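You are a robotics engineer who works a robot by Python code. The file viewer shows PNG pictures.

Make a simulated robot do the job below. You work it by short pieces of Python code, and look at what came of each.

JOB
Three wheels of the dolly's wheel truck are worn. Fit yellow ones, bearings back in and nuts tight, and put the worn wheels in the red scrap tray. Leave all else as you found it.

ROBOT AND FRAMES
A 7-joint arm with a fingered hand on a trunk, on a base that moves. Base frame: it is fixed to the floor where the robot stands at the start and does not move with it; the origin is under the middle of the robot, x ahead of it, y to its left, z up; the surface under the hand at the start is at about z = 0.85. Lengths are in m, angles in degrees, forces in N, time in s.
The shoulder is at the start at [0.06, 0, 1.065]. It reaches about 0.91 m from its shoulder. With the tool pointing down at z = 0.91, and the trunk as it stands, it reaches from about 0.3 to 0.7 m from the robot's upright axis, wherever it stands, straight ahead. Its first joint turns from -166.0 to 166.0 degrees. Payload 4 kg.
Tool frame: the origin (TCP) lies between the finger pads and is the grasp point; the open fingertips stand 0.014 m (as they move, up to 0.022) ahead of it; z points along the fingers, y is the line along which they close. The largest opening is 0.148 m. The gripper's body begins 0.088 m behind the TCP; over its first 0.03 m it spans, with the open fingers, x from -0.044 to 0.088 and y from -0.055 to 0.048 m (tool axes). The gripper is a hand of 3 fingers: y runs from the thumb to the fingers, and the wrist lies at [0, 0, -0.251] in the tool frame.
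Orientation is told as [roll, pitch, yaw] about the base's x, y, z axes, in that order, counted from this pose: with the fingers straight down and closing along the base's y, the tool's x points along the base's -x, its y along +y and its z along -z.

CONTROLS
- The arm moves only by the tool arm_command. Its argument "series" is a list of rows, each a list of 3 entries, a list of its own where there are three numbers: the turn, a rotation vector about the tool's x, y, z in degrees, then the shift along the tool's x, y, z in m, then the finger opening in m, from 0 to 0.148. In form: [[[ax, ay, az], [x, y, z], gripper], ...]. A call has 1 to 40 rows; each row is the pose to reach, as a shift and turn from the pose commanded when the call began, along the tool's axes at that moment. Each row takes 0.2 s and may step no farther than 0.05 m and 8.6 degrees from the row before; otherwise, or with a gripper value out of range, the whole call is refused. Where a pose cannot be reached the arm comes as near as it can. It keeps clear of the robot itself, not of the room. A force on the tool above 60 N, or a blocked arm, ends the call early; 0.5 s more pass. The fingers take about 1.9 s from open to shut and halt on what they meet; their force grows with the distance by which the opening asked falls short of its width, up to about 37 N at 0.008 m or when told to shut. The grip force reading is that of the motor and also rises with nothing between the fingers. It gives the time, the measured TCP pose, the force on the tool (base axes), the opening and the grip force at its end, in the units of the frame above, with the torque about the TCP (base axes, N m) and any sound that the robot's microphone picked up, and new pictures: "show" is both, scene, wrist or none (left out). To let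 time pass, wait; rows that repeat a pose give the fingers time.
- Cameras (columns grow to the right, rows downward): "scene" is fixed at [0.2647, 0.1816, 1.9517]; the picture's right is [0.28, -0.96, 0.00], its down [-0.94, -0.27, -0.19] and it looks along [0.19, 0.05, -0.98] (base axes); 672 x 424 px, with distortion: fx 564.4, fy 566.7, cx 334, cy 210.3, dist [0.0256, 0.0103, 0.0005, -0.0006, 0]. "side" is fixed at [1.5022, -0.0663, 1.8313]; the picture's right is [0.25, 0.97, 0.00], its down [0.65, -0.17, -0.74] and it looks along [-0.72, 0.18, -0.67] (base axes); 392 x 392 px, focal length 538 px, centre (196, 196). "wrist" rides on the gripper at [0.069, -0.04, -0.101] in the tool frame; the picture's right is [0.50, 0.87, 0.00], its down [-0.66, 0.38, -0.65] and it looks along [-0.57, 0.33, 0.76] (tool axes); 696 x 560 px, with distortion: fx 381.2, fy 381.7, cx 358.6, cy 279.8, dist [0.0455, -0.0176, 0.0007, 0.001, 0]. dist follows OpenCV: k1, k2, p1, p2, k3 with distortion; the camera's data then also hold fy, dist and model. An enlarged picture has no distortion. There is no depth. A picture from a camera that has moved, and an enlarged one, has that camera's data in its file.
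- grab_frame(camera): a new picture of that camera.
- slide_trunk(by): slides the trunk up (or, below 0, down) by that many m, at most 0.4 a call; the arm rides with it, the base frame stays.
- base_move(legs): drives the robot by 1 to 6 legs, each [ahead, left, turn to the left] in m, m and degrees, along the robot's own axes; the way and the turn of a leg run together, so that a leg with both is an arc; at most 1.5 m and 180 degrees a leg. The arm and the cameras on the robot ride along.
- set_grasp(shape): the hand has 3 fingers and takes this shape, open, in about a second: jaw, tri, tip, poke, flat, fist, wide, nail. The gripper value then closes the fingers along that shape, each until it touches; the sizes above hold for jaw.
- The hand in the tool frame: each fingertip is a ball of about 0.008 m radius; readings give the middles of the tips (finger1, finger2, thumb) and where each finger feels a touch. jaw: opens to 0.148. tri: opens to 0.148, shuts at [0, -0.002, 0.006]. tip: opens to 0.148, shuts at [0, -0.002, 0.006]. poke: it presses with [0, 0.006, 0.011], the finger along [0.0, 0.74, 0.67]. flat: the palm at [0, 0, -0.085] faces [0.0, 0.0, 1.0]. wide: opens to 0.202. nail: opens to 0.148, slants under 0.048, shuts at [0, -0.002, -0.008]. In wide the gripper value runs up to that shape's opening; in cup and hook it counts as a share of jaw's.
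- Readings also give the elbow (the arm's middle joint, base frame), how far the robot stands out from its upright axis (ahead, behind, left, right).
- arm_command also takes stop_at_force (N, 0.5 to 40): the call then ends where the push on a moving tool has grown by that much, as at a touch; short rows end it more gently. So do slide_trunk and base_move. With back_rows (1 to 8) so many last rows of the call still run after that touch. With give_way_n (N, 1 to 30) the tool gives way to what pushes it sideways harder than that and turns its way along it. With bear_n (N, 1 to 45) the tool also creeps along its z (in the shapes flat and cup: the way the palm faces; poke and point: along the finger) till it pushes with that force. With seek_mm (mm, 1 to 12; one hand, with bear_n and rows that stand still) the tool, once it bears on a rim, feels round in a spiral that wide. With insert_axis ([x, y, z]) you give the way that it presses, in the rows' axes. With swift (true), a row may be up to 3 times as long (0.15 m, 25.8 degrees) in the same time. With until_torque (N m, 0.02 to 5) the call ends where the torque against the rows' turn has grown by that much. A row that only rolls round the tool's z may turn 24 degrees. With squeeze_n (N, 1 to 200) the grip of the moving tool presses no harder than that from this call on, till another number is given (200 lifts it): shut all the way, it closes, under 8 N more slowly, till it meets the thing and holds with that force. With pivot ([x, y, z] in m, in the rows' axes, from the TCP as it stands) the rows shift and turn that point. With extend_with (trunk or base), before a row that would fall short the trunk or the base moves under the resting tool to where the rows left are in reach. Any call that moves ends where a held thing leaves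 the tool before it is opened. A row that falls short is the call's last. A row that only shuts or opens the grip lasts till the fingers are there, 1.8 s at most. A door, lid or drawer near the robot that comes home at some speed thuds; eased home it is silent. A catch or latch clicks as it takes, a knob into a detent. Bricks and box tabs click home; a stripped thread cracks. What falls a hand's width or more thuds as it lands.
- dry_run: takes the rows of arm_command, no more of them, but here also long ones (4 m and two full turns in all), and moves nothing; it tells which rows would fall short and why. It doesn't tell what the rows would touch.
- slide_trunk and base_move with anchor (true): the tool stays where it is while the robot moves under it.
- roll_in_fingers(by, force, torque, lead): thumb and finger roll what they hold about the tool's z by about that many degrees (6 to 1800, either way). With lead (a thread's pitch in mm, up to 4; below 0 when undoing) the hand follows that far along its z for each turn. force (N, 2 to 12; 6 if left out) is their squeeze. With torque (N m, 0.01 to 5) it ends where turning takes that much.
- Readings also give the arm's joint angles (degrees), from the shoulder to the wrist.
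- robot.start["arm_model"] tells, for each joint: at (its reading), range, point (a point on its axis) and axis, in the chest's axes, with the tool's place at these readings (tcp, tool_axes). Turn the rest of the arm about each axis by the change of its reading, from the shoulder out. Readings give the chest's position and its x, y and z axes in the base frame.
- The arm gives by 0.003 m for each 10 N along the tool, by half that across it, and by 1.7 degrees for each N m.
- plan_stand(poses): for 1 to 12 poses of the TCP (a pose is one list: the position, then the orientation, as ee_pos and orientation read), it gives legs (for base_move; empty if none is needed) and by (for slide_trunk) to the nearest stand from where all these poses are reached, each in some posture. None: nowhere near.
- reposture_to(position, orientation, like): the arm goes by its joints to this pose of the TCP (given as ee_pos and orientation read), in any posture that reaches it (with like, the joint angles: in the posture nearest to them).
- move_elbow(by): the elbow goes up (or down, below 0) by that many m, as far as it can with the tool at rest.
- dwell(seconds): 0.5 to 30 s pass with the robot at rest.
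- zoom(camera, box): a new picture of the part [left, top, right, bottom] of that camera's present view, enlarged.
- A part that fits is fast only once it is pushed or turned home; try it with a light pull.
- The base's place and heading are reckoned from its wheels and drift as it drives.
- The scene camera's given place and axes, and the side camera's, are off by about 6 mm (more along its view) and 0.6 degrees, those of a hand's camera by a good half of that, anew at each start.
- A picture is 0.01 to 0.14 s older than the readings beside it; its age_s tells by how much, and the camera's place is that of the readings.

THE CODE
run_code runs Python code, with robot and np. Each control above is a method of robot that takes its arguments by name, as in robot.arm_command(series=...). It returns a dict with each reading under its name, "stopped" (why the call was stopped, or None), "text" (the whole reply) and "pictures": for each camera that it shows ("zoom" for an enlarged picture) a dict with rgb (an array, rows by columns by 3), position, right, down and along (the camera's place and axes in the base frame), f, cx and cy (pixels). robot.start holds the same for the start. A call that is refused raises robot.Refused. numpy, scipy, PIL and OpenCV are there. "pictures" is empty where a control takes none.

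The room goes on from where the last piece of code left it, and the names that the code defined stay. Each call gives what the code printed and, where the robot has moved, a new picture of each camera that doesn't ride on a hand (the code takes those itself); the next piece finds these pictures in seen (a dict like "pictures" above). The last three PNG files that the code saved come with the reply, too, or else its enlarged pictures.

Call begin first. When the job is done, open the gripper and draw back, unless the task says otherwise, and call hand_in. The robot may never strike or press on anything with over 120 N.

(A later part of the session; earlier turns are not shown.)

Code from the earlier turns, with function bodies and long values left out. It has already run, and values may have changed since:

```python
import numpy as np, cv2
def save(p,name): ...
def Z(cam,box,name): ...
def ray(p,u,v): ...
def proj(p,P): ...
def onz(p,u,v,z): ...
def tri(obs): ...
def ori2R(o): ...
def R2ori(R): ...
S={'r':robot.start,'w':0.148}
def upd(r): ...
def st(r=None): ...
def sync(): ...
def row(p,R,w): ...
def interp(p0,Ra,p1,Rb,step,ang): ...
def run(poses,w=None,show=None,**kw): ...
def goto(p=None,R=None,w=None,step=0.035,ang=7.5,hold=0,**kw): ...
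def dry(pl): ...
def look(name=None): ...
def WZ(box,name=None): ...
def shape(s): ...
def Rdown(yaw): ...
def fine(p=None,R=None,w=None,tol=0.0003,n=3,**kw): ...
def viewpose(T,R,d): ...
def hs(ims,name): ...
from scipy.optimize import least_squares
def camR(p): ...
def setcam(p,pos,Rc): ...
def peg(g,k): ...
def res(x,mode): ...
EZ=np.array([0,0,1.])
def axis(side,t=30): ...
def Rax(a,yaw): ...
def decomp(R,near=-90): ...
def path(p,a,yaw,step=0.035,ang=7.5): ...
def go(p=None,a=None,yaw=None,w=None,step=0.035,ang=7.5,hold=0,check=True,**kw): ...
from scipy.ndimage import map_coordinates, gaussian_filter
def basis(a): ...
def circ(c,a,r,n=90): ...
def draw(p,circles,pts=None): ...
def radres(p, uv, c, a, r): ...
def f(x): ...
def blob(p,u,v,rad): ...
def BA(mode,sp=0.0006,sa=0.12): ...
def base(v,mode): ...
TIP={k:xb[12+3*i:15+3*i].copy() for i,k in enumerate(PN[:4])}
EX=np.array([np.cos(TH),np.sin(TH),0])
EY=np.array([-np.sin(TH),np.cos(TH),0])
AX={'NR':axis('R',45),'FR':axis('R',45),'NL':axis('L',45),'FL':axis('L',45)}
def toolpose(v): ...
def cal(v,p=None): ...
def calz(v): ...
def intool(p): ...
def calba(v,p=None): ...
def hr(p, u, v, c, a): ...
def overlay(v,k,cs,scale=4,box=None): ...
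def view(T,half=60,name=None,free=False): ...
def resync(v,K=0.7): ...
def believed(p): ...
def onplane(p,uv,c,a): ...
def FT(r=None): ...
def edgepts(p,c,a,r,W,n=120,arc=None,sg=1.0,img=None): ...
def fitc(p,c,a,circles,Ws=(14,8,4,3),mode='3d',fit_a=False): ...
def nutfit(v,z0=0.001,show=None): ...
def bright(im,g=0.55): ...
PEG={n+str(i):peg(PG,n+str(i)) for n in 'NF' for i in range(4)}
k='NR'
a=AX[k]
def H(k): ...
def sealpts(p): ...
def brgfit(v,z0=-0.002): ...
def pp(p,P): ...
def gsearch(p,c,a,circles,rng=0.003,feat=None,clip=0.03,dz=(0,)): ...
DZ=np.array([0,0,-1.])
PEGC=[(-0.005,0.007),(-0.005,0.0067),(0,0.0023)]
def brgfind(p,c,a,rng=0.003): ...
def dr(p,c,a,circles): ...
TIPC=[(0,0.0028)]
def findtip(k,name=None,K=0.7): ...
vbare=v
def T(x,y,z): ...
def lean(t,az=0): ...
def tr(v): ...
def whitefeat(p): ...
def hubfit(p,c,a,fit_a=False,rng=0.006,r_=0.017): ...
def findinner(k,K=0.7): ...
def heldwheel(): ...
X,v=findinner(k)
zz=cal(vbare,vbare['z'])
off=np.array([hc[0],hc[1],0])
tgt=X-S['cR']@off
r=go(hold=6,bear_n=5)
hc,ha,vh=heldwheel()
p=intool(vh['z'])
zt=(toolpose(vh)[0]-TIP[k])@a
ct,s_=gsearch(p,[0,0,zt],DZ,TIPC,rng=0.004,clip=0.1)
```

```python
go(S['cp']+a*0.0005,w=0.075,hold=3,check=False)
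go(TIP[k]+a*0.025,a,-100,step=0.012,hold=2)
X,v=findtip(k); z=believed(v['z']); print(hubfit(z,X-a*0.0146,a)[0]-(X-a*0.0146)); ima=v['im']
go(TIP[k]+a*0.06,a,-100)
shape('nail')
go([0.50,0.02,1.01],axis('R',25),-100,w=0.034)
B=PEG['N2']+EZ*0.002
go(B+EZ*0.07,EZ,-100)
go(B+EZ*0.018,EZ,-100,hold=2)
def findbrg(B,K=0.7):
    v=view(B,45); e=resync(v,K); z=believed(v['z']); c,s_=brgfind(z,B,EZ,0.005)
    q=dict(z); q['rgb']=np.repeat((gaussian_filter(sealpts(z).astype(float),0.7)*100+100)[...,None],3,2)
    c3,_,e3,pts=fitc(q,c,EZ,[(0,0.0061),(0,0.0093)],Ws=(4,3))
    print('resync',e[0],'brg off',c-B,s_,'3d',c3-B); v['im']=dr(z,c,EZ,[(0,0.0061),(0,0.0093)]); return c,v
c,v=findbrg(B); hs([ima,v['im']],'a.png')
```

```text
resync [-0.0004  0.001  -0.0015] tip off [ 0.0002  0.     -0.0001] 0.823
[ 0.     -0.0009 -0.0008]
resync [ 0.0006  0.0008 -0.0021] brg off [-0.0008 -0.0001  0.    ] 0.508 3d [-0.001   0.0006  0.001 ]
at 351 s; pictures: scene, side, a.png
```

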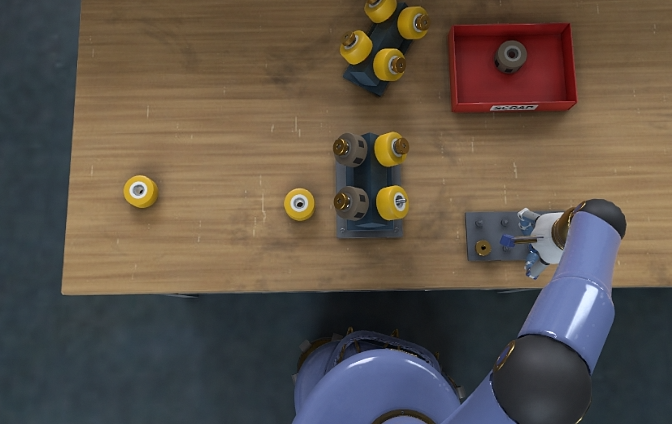

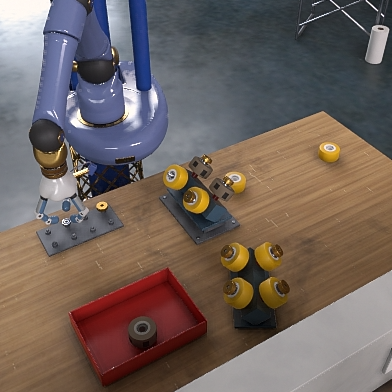

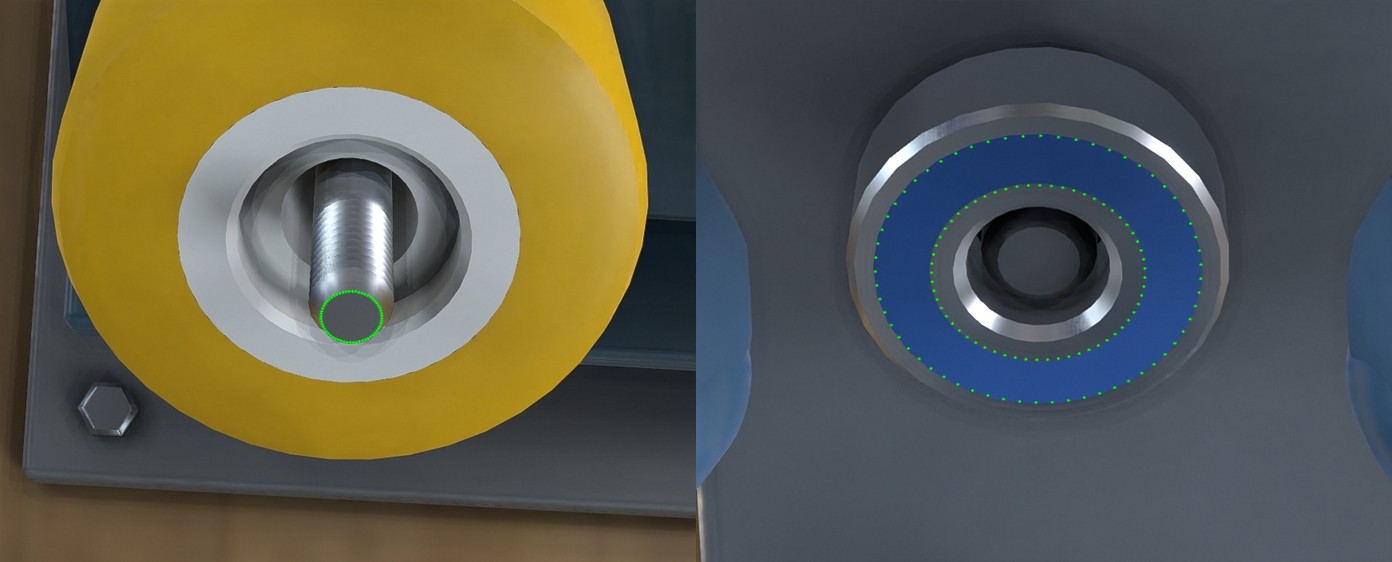

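```python
go(c-EZ*0.0028,EZ,-100,step=0.006,hold=2); st()
r=go(w=0.0,hold=3,squeeze_n=5); print(FT(),r['fingertips'],r.get('touch'),r['width'],r['grasp_force'])
r=go(S['cp']+EZ*0.003,step=0.0015,hold=1); print(FT(),r.get('touch'),r['width'],r['grasp_force'])
def heldbrg(z0=-0.002):
    vh=view(S['cp'],50); p=intool(vh['z']); cb,s_=brgfind(p,[0,0,z0],DZ); print('held brg',cb*1000,s_); vh['im']=dr(p,cb,DZ,[(0,0.0061),(0,0.0093)]); return cb,vh
cb,vh=heldbrg(); ima=vh['im']
r=go(S['cp']+EZ*0.02,step=0.004,hold=1); print(FT(),r.get('touch'),r['width'],r['grasp_force'])
cb,vh=heldbrg(); hs([ima,vh['im']],'a.png')
```

```text
t 352.9 pos [0.4896, -0.1499, 0.8691] ori [0.1, -0.1, -100.0] F [0.5, 0.2, -0.8] M [0.02, -0.01, -0.02] w 0.0341 g 0.1 stop None
(array([ 0.5,  0.8, -0.5]), array([-0.01,  0.  ,  0.  ])) [[0.013, 0.0079, -0.0072], [-0.014, 0.0083, -0.0076], [-0.0005, -0.0153, -0.0079]] [[0.0088, 0.0053, -0.0007], [-0.0103, 0.0033, -0.0011], [-0.0002, -0.0121, -0.0013]] 0.0146 5.4
STOPPED: stopped in row 4: the held thing left the tool; the commanded pose is now the measured one
(array([ 0.2, -0.4, -0.5]), array([ 0.01, -0.  , -0.02])) None 0.0103 5.3
held brg [ 3.0928 -3.2692 -2.    ] 0.002
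STOPPED: stopped in row 3: the held thing left the tool; the commanded pose is now the measured one
(array([-0.1, -0.8, -0.8]), array([ 0.03,  0.  , -0.01])) None 0.0 3.2
held brg [-3.0516  3.1496 -2.    ] 0.008
at 357 s; pictures: scene, side, a.png
```

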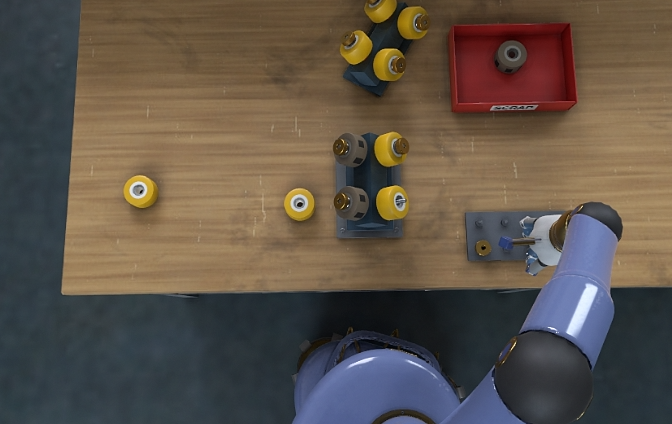

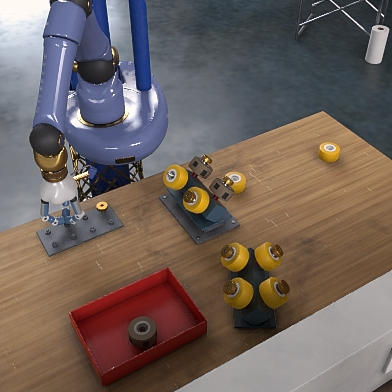

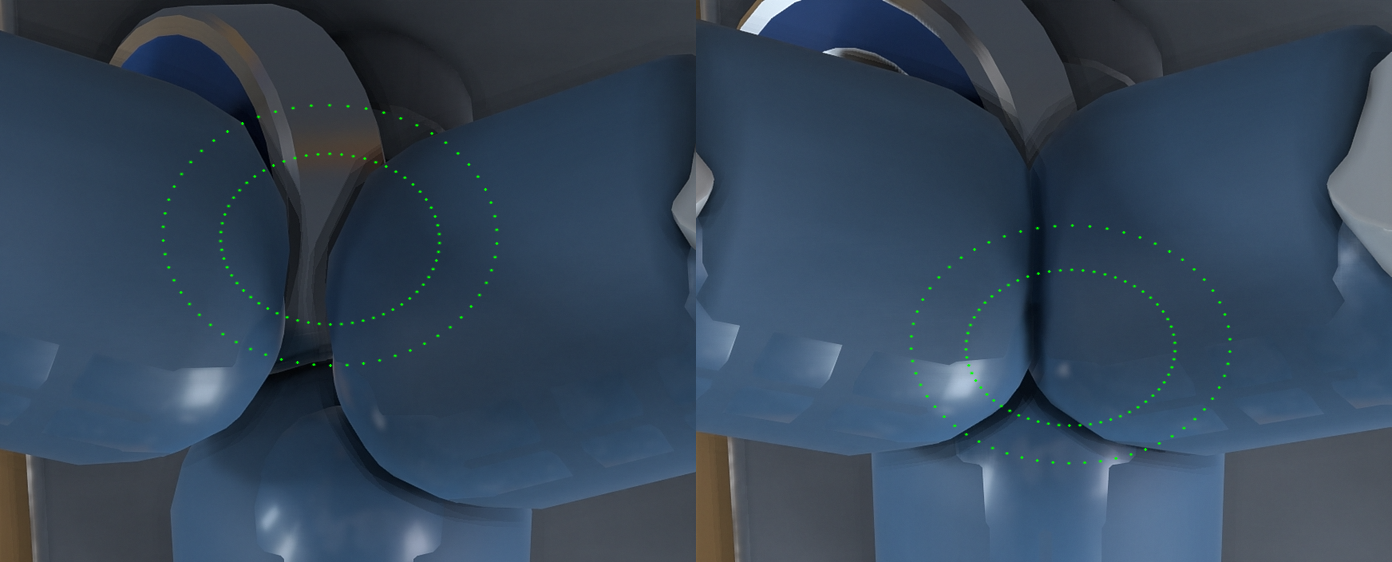

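```python
go(S['cp']+EZ*0.03,step=0.006,hold=1)
go(w=0.07,hold=2)
v=view(PEG['N2'],70); print(resync(v)); hs([v['rgb'],v['z']['rgb']],'a.png'); vf1=v
u=proj(seen['side'],PEG['N2'])[0]; Z('side',[int(u[0]-33),int(u[1]-38),int(u[0]+33),int(u[1]+28)],'b.png');
```

```text
(array([ 0.0003,  0.0016, -0.001 ]), array([0.0619, 0.0306, 0.021 ]))
at 360 s; pictures: scene, side, a.png, b.png
```

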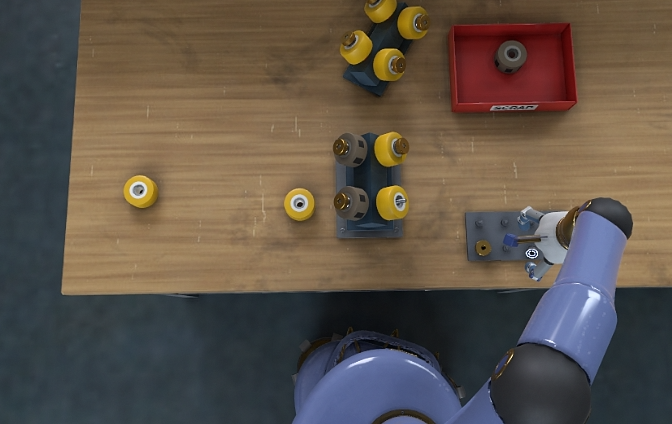

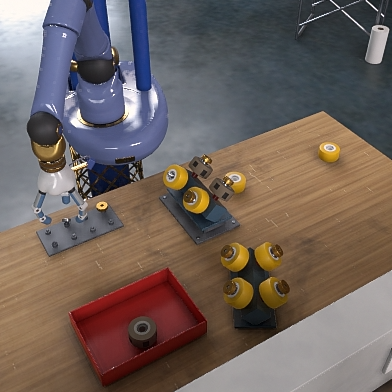

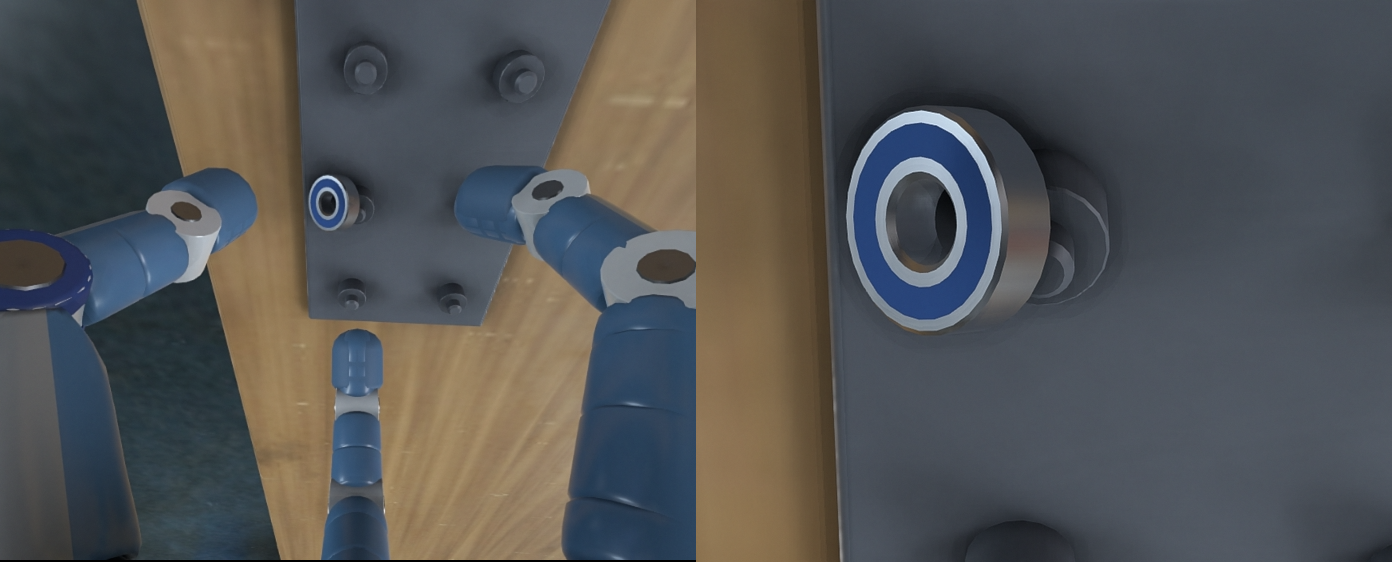

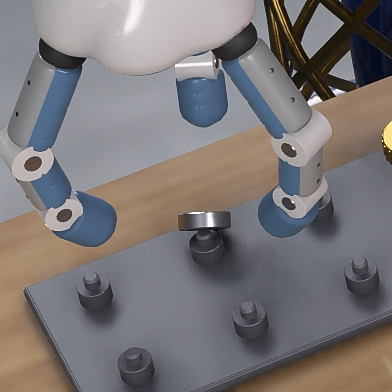

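```python
shape('tip')
go(PEG['N2']+EZ*0.045,EZ,-100,w=0.07)
go(PEG['N2']+EZ*0.04-EX*0.01,EZ,-20,hold=2)
vf2=view(PEG['N2']-EX*0.01,50); resync(vf2)
def sealpose(p):
    m=sealpts(p); cs,hh=cv2.findContours(m,cv2.RETR_CCOMP,cv2.CHAIN_APPROX_NONE)
    i=max(range(len(cs)),key=lambda j:cv2.contourArea(cs[j])); ch=[j for j in range(len(cs)) if hh[0][j][3]==i]
    j=max(ch,key=lambda j:cv2.contourArea(cs[j])) if ch else None
    return cs[i][:,0,:].astype(float),(cs[j][:,0,:].astype(float) if j is not None else None)
D=[calz(vf1),calz(vf2)]; C=[sealpose(p) for p in D]
def f(x):
    n=np.array([x[3],x[4],1.]); n/=np.linalg.norm(n)
    return np.concatenate([np.r_[radres(p,c_[0],x[:3],n,0.0093),radres(p,c_[1],x[:3],n,0.0061)] for p,c_ in zip(D,C)])*1000
s=least_squares(f,[*(PEG['N2']-EX*0.013),-1.2,0.2],x_scale=[.001]*3+[.1]*2,loss='soft_l1',f_scale=0.2); n=np.array([s.x[3],s.x[4],1.]); n/=np.linalg.norm(n)
print(s.x[:3],s.x[:3]-PEG['N2'],n,np.degrees(np.arccos(n[2])),np.std(s.fun))
hs([draw(p,[(s.x[:3],n,0.0093),(s.x[:3]-n*0.007,n,0.011)]) for p in D],'a.png')
```

```text
[ 0.4771 -0.1481  0.8699] [-0.0128  0.0009 -0.0001] [-0.7049  0.1077  0.7011] 45.48289876416483 0.6408088772230632
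at 365 s; pictures: scene, side, a.png
```

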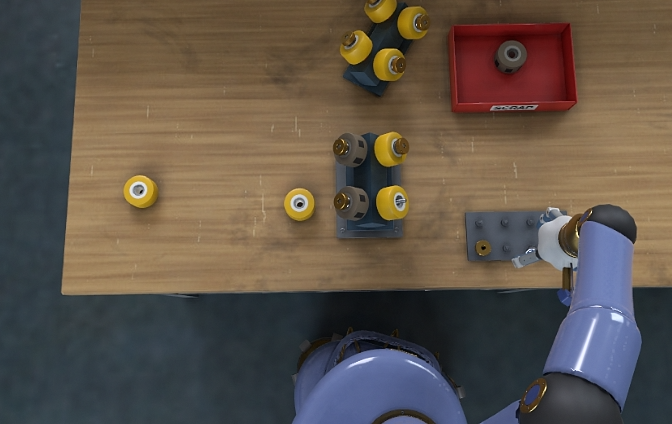

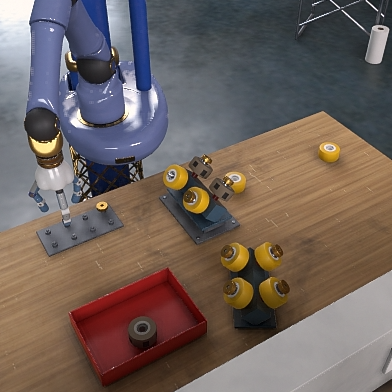

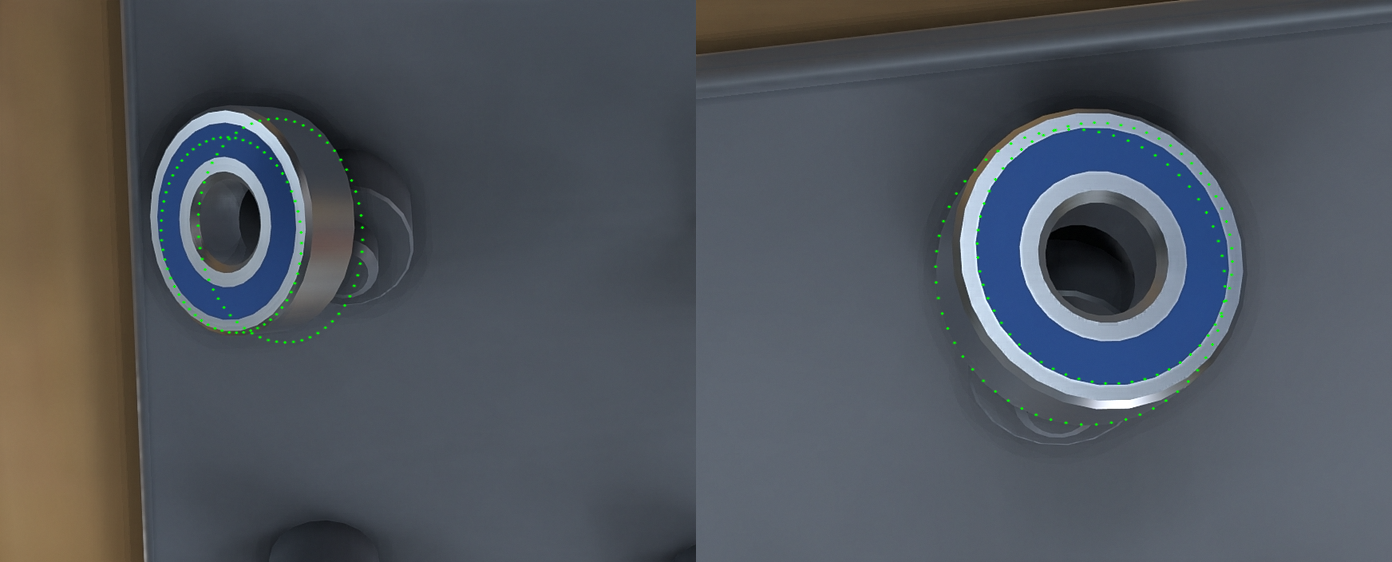

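```python
Bc=s.x[:3]-n*0.0035; t=np.array([np.cos(np.radians(81)),np.sin(np.radians(81)),0])
aa=EZ*np.cos(np.radians(14))-t*np.sin(np.radians(14)); yaw=81-180-30
Rr=Rax(aa,yaw); f2=np.array([-0.0372,0.0215,0.006]); print(S['r']['fingertips'],Rr@f2)
def fpos(P): return P-Rr@f2
P0=Bc-t*0.024; P0[2]=0.868
go(fpos(P0)+EZ*0.04,aa,yaw,hold=1)
go(fpos(P0)+EZ*0.012,hold=2,step=0.01); v=view(Bc,60); print(resync(v)); ima=v['z']['rgb']
r=go(fpos(P0),hold=1,step=0.003,stop_at_force=2); st()
v=view(Bc,70); hs([v['rgb'],v['z']['rgb']],'a.png')
```

```text
[[0.0367, 0.0211, 0.0062], [-0.0371, 0.0211, 0.0069], [0.0006, -0.0426, 0.0065]] [-0.0063 -0.0397 -0.0162]
(array([ 0.    ,  0.0003, -0.0003]), array([-0.2227, -0.0082,  0.1091]))
t 371.0 pos [0.481, -0.1319, 0.8842] ori [-7.1, 11.8, -129.6] F [0.1, -0.8, 0.6] M [0.01, 0.02, -0.02] w 0.0693 g 0.1 stop None
at 371 s; pictures: scene, side, a.png
```

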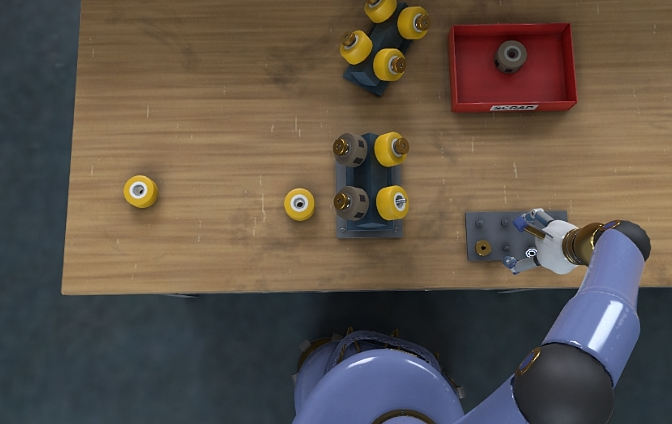

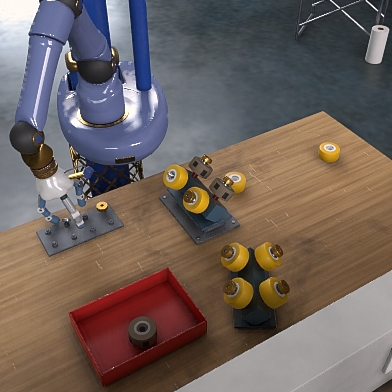

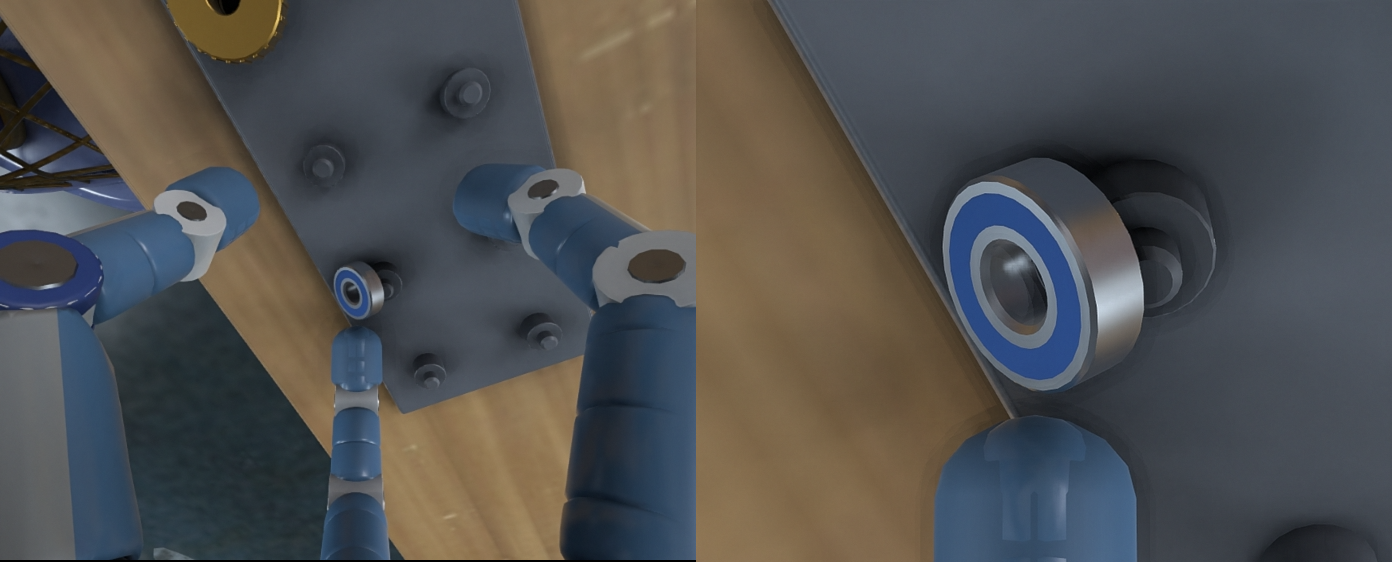

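```python
ims=[]
for d in [0.009,0.013]:
    r=go(fpos(P0+t*d),step=0.001,hold=1,stop_at_force=3); print(d,FT(),r.get('touch'))
    v=view(Bc+t*0.008,70); ims.append(v['z']['rgb'])
    if r['stopped']: break
hs(ims,'a.png')
```

```text
0.009 (array([ 0.2, -0.1,  0. ]), array([ 0.01, -0.01,  0.03])) None
0.013 (array([-0.6,  0.5, -0.5]), array([-0.02, -0.02, -0.  ])) None
at 374 s; pictures: scene, side, a.png
```

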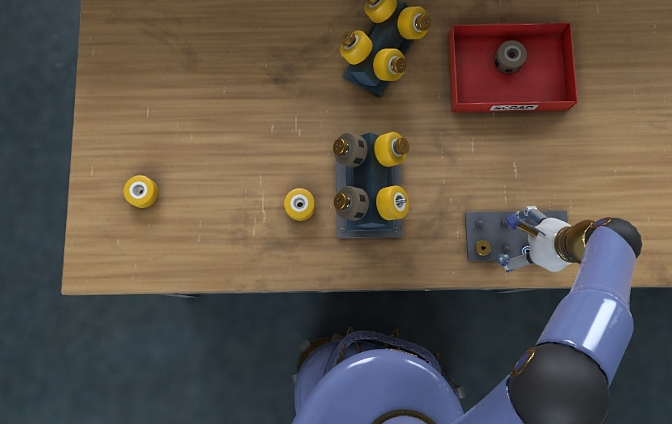

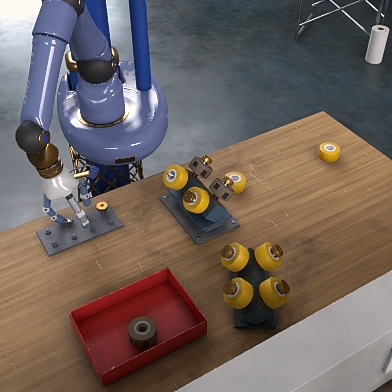

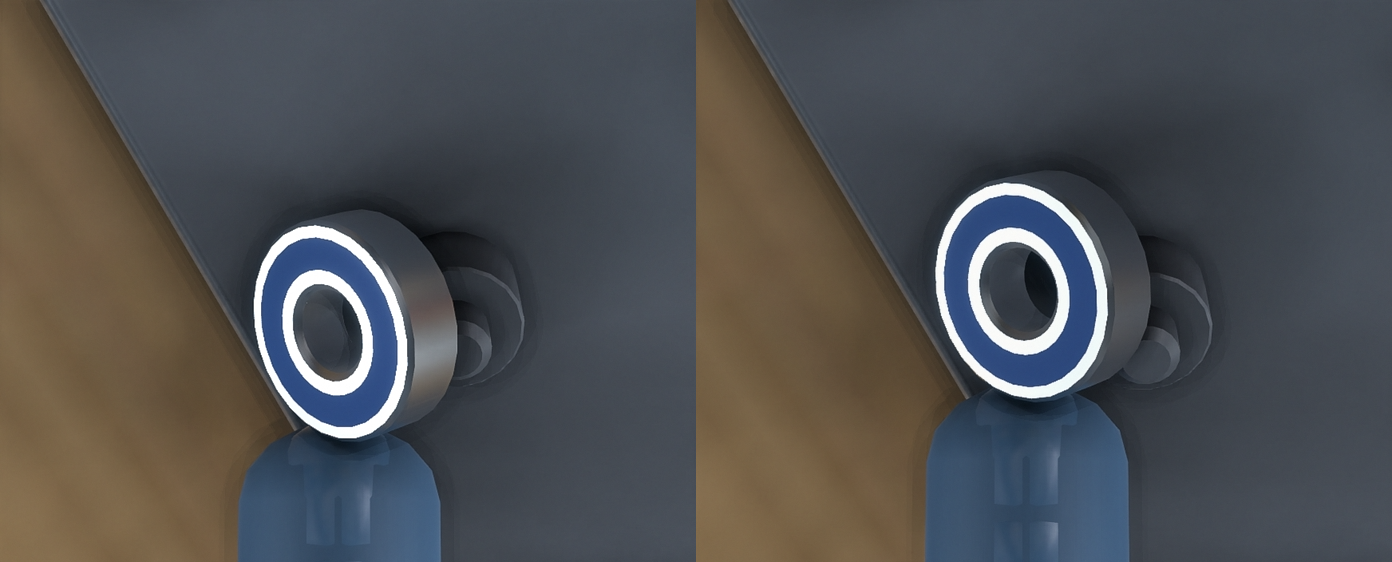

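```python
ims=[]
for d in [0.017,0.021]:
    r=go(fpos(P0+t*d),step=0.001,hold=1,stop_at_force=3); print(d,FT(),r.get('touch'))
    v=view(Bc+t*0.012,70); ims.append(v['z']['rgb'])
    if r['stopped']: break
hs(ims,'a.png')
```

```text
0.017 (array([ 0.1, -0.5, -0.3]), array([-0.01,  0.01, -0.  ])) None
0.021 (array([-0.1, -0.3, -0.6]), array([-0.01, -0.02,  0.01])) [None, [-0.0339, 0.0253, 0.011], None]
at 377 s; pictures: scene, side, a.png
```

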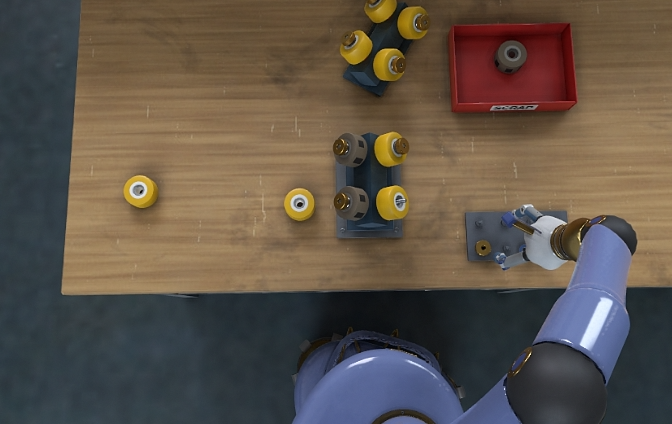

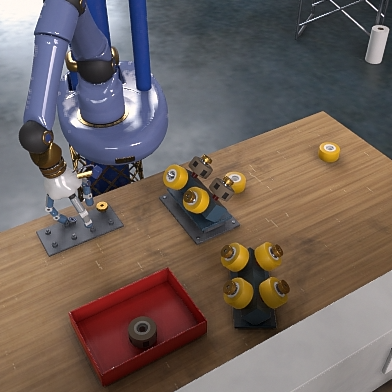

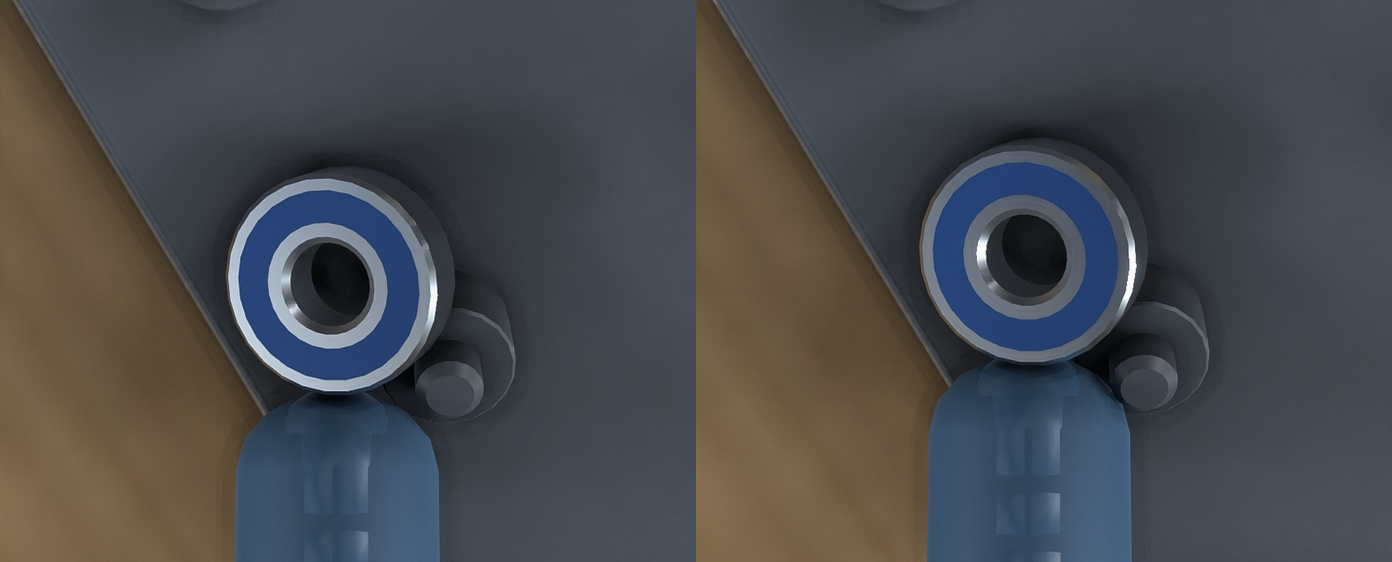

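```python
ims=[]; sd=np.array([-t[1],t[0],0])
for d in [0.025,0.028]:
    r=go(fpos(P0+t*d+sd*0.0012),step=0.001,hold=1,stop_at_force=3); print(d,FT(),r.get('touch'))
    v=view(Bc+t*0.018,70); ims.append(v['z']['rgb'])
    if r['stopped']: break
hs(ims,'a.png')
```

```text
0.025 (array([-0.3, -0.2,  0.5]), array([-0.04, -0.03,  0.05])) [None, [-0.0345, 0.0254, 0.0103], None]
0.028 (array([ 0.2, -0.3, -0.2]), array([ 0.01, -0.05,  0.01])) [None, [-0.0347, 0.0258, 0.0115], None]
at 380 s; pictures: scene, side, a.png
```

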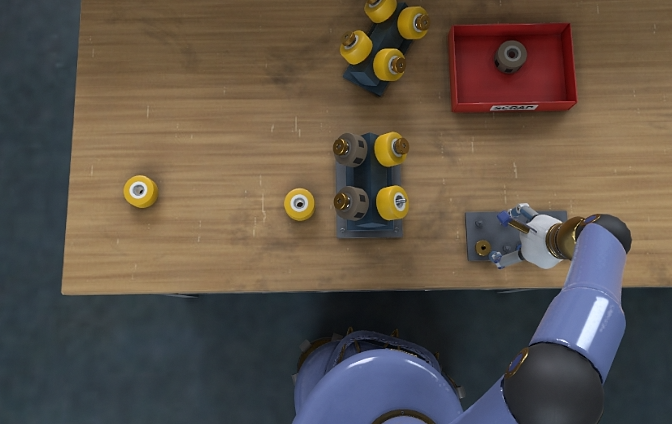

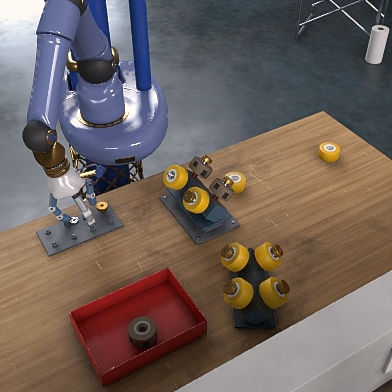

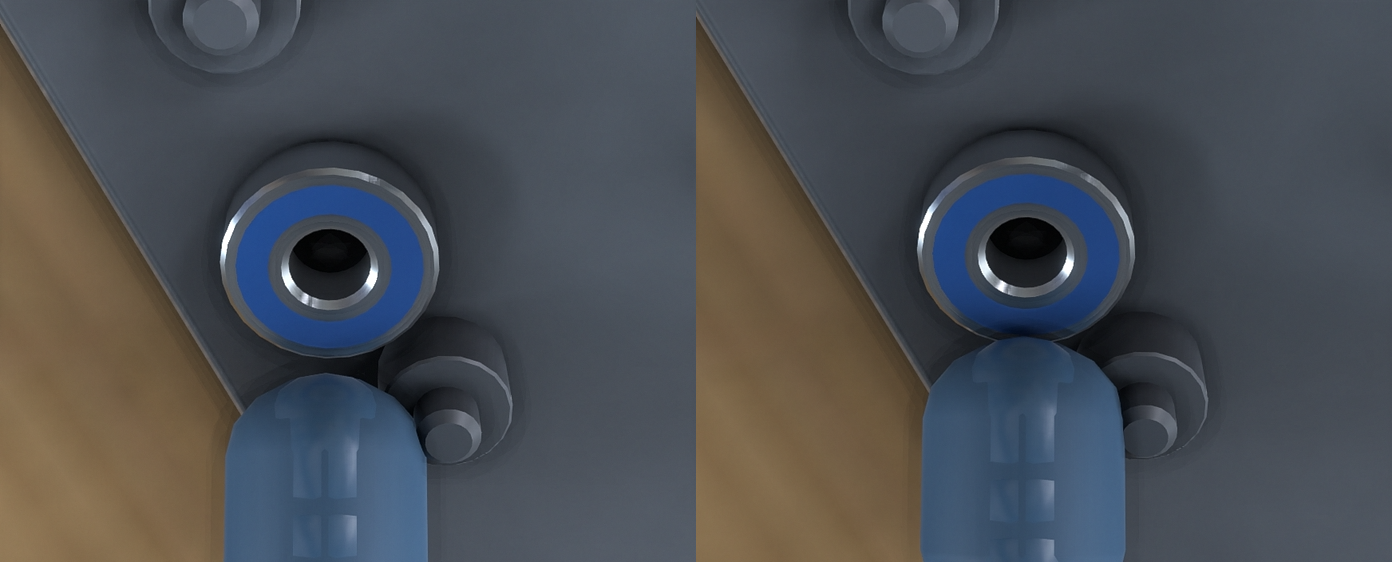

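```python
pe=S['cp'].copy()
go(S['cp']-t*0.002+sd*0.001+EZ*0.02,step=0.005,hold=2)
v=view(Bc+t*0.02-EZ*0.005,70); print(resync(v)); z=believed(v['z'])
B=Bc+t*0.02; B[2]=0.8635
c,s_=brgfind(z,B,EZ,0.008); p2,s2=gsearch(z,PEG['N2'],EZ,PEGC); p1,s1=gsearch(z,PEG['N1'],EZ,PEGC)
print(c,s_,(c-p2)@EX,(c-p2)@EY,p2-PEG['N2'],p1-PEG['N1'])
save({'rgb':draw(z,[(c,EZ,0.0093),(p2,EZ,0.0023),(p1,EZ,0.0023)])},'a.png')
```

```text
(array([-0.0011, -0.0004,  0.0005]), array([-0.1001,  0.0258,  0.0429]))
[ 0.4805 -0.1289  0.8635] 0.743 -0.003381593628293575 0.020878005426726732 [-0.0002  0.0011  0.    ] [-0.0001  0.0007  0.    ]
at 382 s; pictures: scene, side, a.png
```

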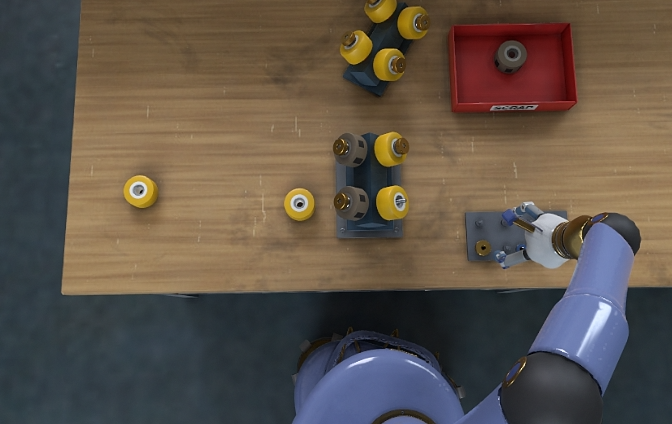

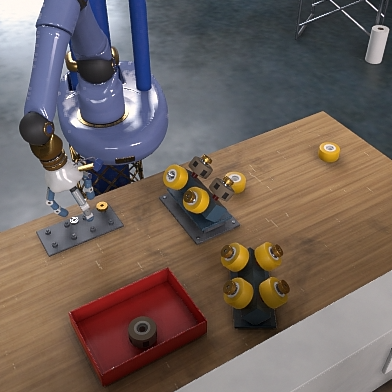

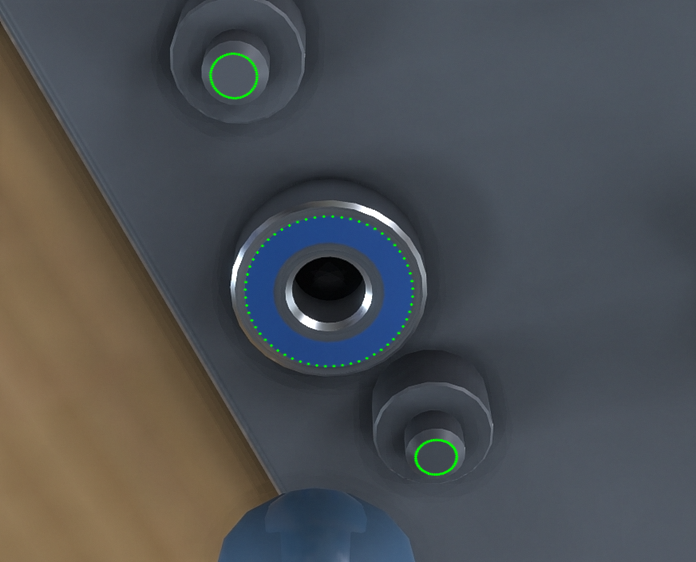

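```python
go(S['cp']+EZ*0.02)
go(np.r_[c[:2],0.91],EZ,-131)
shape('nail')
G=c-EX*0.004+EY*0.001
go(np.r_[G[:2],0.885],EZ,-131,w=0.034,hold=4)
v=view(c,70); print(resync(v)); z=believed(v['z']); c,s_=brgfind(z,c,EZ,0.004); print(c,s_)
G=c-EX*0.004+EY*0.001
r=go(np.r_[G[:2],0.860],step=0.003,hold=1,stop_at_force=2.5); st()
if not r['stopped']:
    r=go(hold=7,bear_n=3); st(); print(r.get('touch'))
v=view(c,80); hs([v['rgb'],v['z']['rgb']],'a.png')
```

```text
(array([0.0001, 0.0003, 0.0008]), array([-0.1139,  0.187 , -0.1318]))
[ 0.4803 -0.1299  0.8635] 0.703
t 388.8 pos [0.4747, -0.1306, 0.8594] ori [-0.2, -0.3, -131.1] F [0.0, 0.6, 0.1] M [-0.02, 0.0, -0.02] w 0.0345 g 0.0 stop None
t 390.7 pos [0.4753, -0.1307, 0.8544] ori [-0.1, -0.3, -131.1] F [-0.2, 0.5, 2.7] M [-0.02, -0.01, -0.01] w 0.0349 g 0.1 stop None
[[0.0185, 0.0102, -0.0012], [-0.0188, 0.0099, -0.0014], [-0.0003, -0.0259, 0.0002]]
at 391 s; pictures: scene, side, a.png
```

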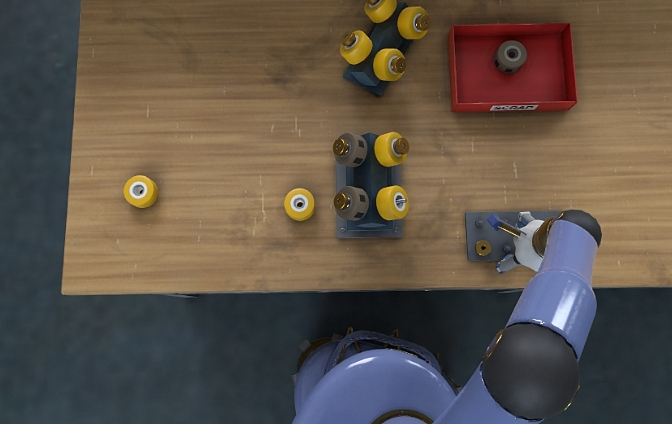

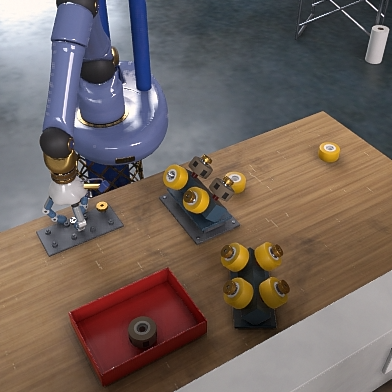

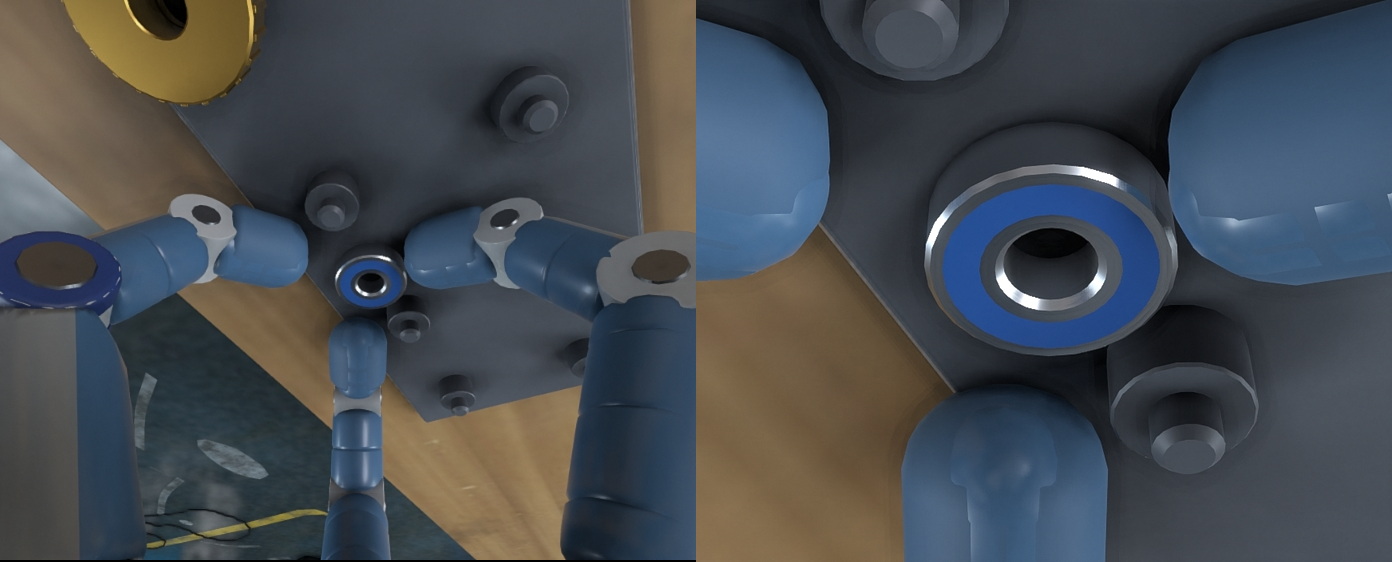

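```python
r=go(w=0.0,hold=7,bear_n=2,squeeze_n=5); st(); print(r['fingertips'],r.get('touch'))
cb,vh=heldbrg(-0.008); ima=vh['im']
r=go(S['cp']+EZ*0.004,step=0.001,hold=2); st(); print(r['fingertips'],r.get('touch'))
cb,vh=heldbrg(-0.008); hs([ima,vh['im']],'a.png')
```

```text
t 392.5 pos [0.4755, -0.1305, 0.854] ori [-0.1, -0.3, -131.1] F [0.0, 0.3, 3.1] M [0.02, 0.03, 0.01] w 0.0192 g 4.4 stop None
[[0.0149, 0.0078, -0.009], [-0.0143, 0.0075, -0.0089], [0.0002, -0.0165, -0.0089]] [[0.01, 0.0049, -0.0074], [-0.0103, 0.0051, -0.0067], [-0.0002, -0.0123, -0.0059]]
held brg [ 0.0263 -0.6298 -8.    ] 0.357
t 394.0 pos [0.4759, -0.1316, 0.8564] ori [-0.2, -0.3, -131.1] F [0.5, -1.3, -0.4] M [-0.02, 0.02, -0.01] w 0.019 g 5.8 stop None
[[0.0142, 0.0085, -0.0087], [-0.0143, 0.0075, -0.0089], [0.0008, -0.0169, -0.0075]] [[0.0092, 0.0047, -0.0076], [-0.0096, 0.0047, -0.0071], [-0.0009, -0.0117, -0.006]]
held brg [ 0.3958 -0.5761 -8.    ] 0.411
at 394 s; pictures: scene, side, a.png
```

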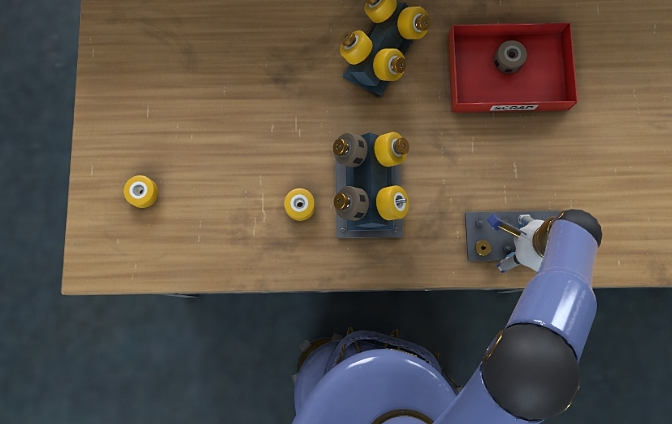

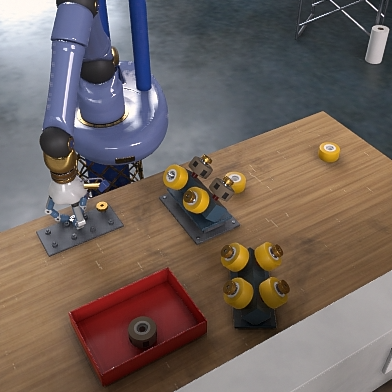

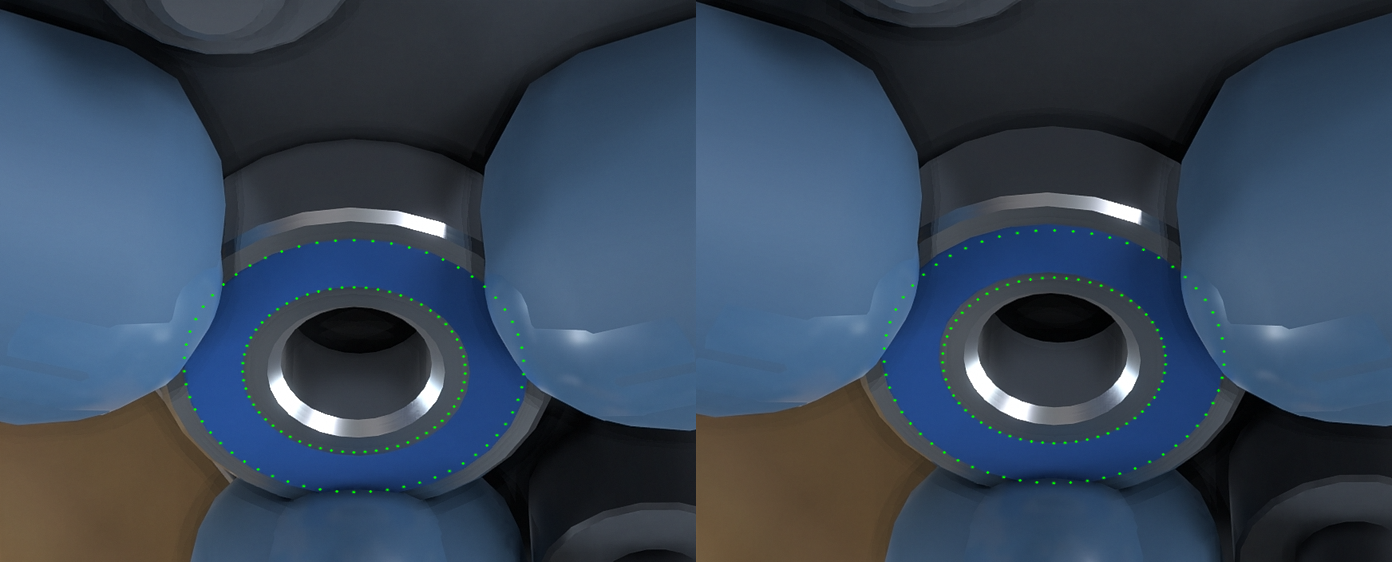

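```python
def gs(*args,**kw):
    r=go(*args,**kw)
    if r['stopped']: st(); raise RuntimeError('stopped')
    return r
r=gs(S['cp']+EZ*0.025,step=0.004,hold=1); print(r.get('touch'),r['width'])
cb,vh=heldbrg(-0.008); ima=vh['im']
gs([0.48,-0.10,0.96],EZ,-115,step=0.02,ang=5)
gs([0.50,0.02,1.0],axis('R',25),-100,step=0.02,ang=5)
gs(TIP[k]+a*0.05,a,-100,step=0.02,ang=5)
r=gs(TIP[k]+a*0.026,a,-100,step=0.012,hold=2); print(r.get('touch'),r['width'])
X,v=findtip(k); cb,vh=heldbrg(-0.008)
hs([v['im'],vh['im']],'a.png')
```

```text
[[0.0103, 0.004, -0.0005], [-0.0088, 0.0052, -0.002], [0.0013, -0.0122, -0.0029]] 0.0176
held brg [ 0.6082 -2.8141 -8.    ] 0.116
[[0.0099, 0.0041, -0.0017], [-0.0104, 0.0031, -0.0023], [0.0012, -0.0115, -0.0018]] 0.0169
resync [0.0002 0.0007 0.0002] tip off [0.0001 0.0003 0.0003] 0.907
held brg [ 2.2361 -0.5977 -8.    ] 0.106
at 402 s; pictures: scene, side, a.png
```

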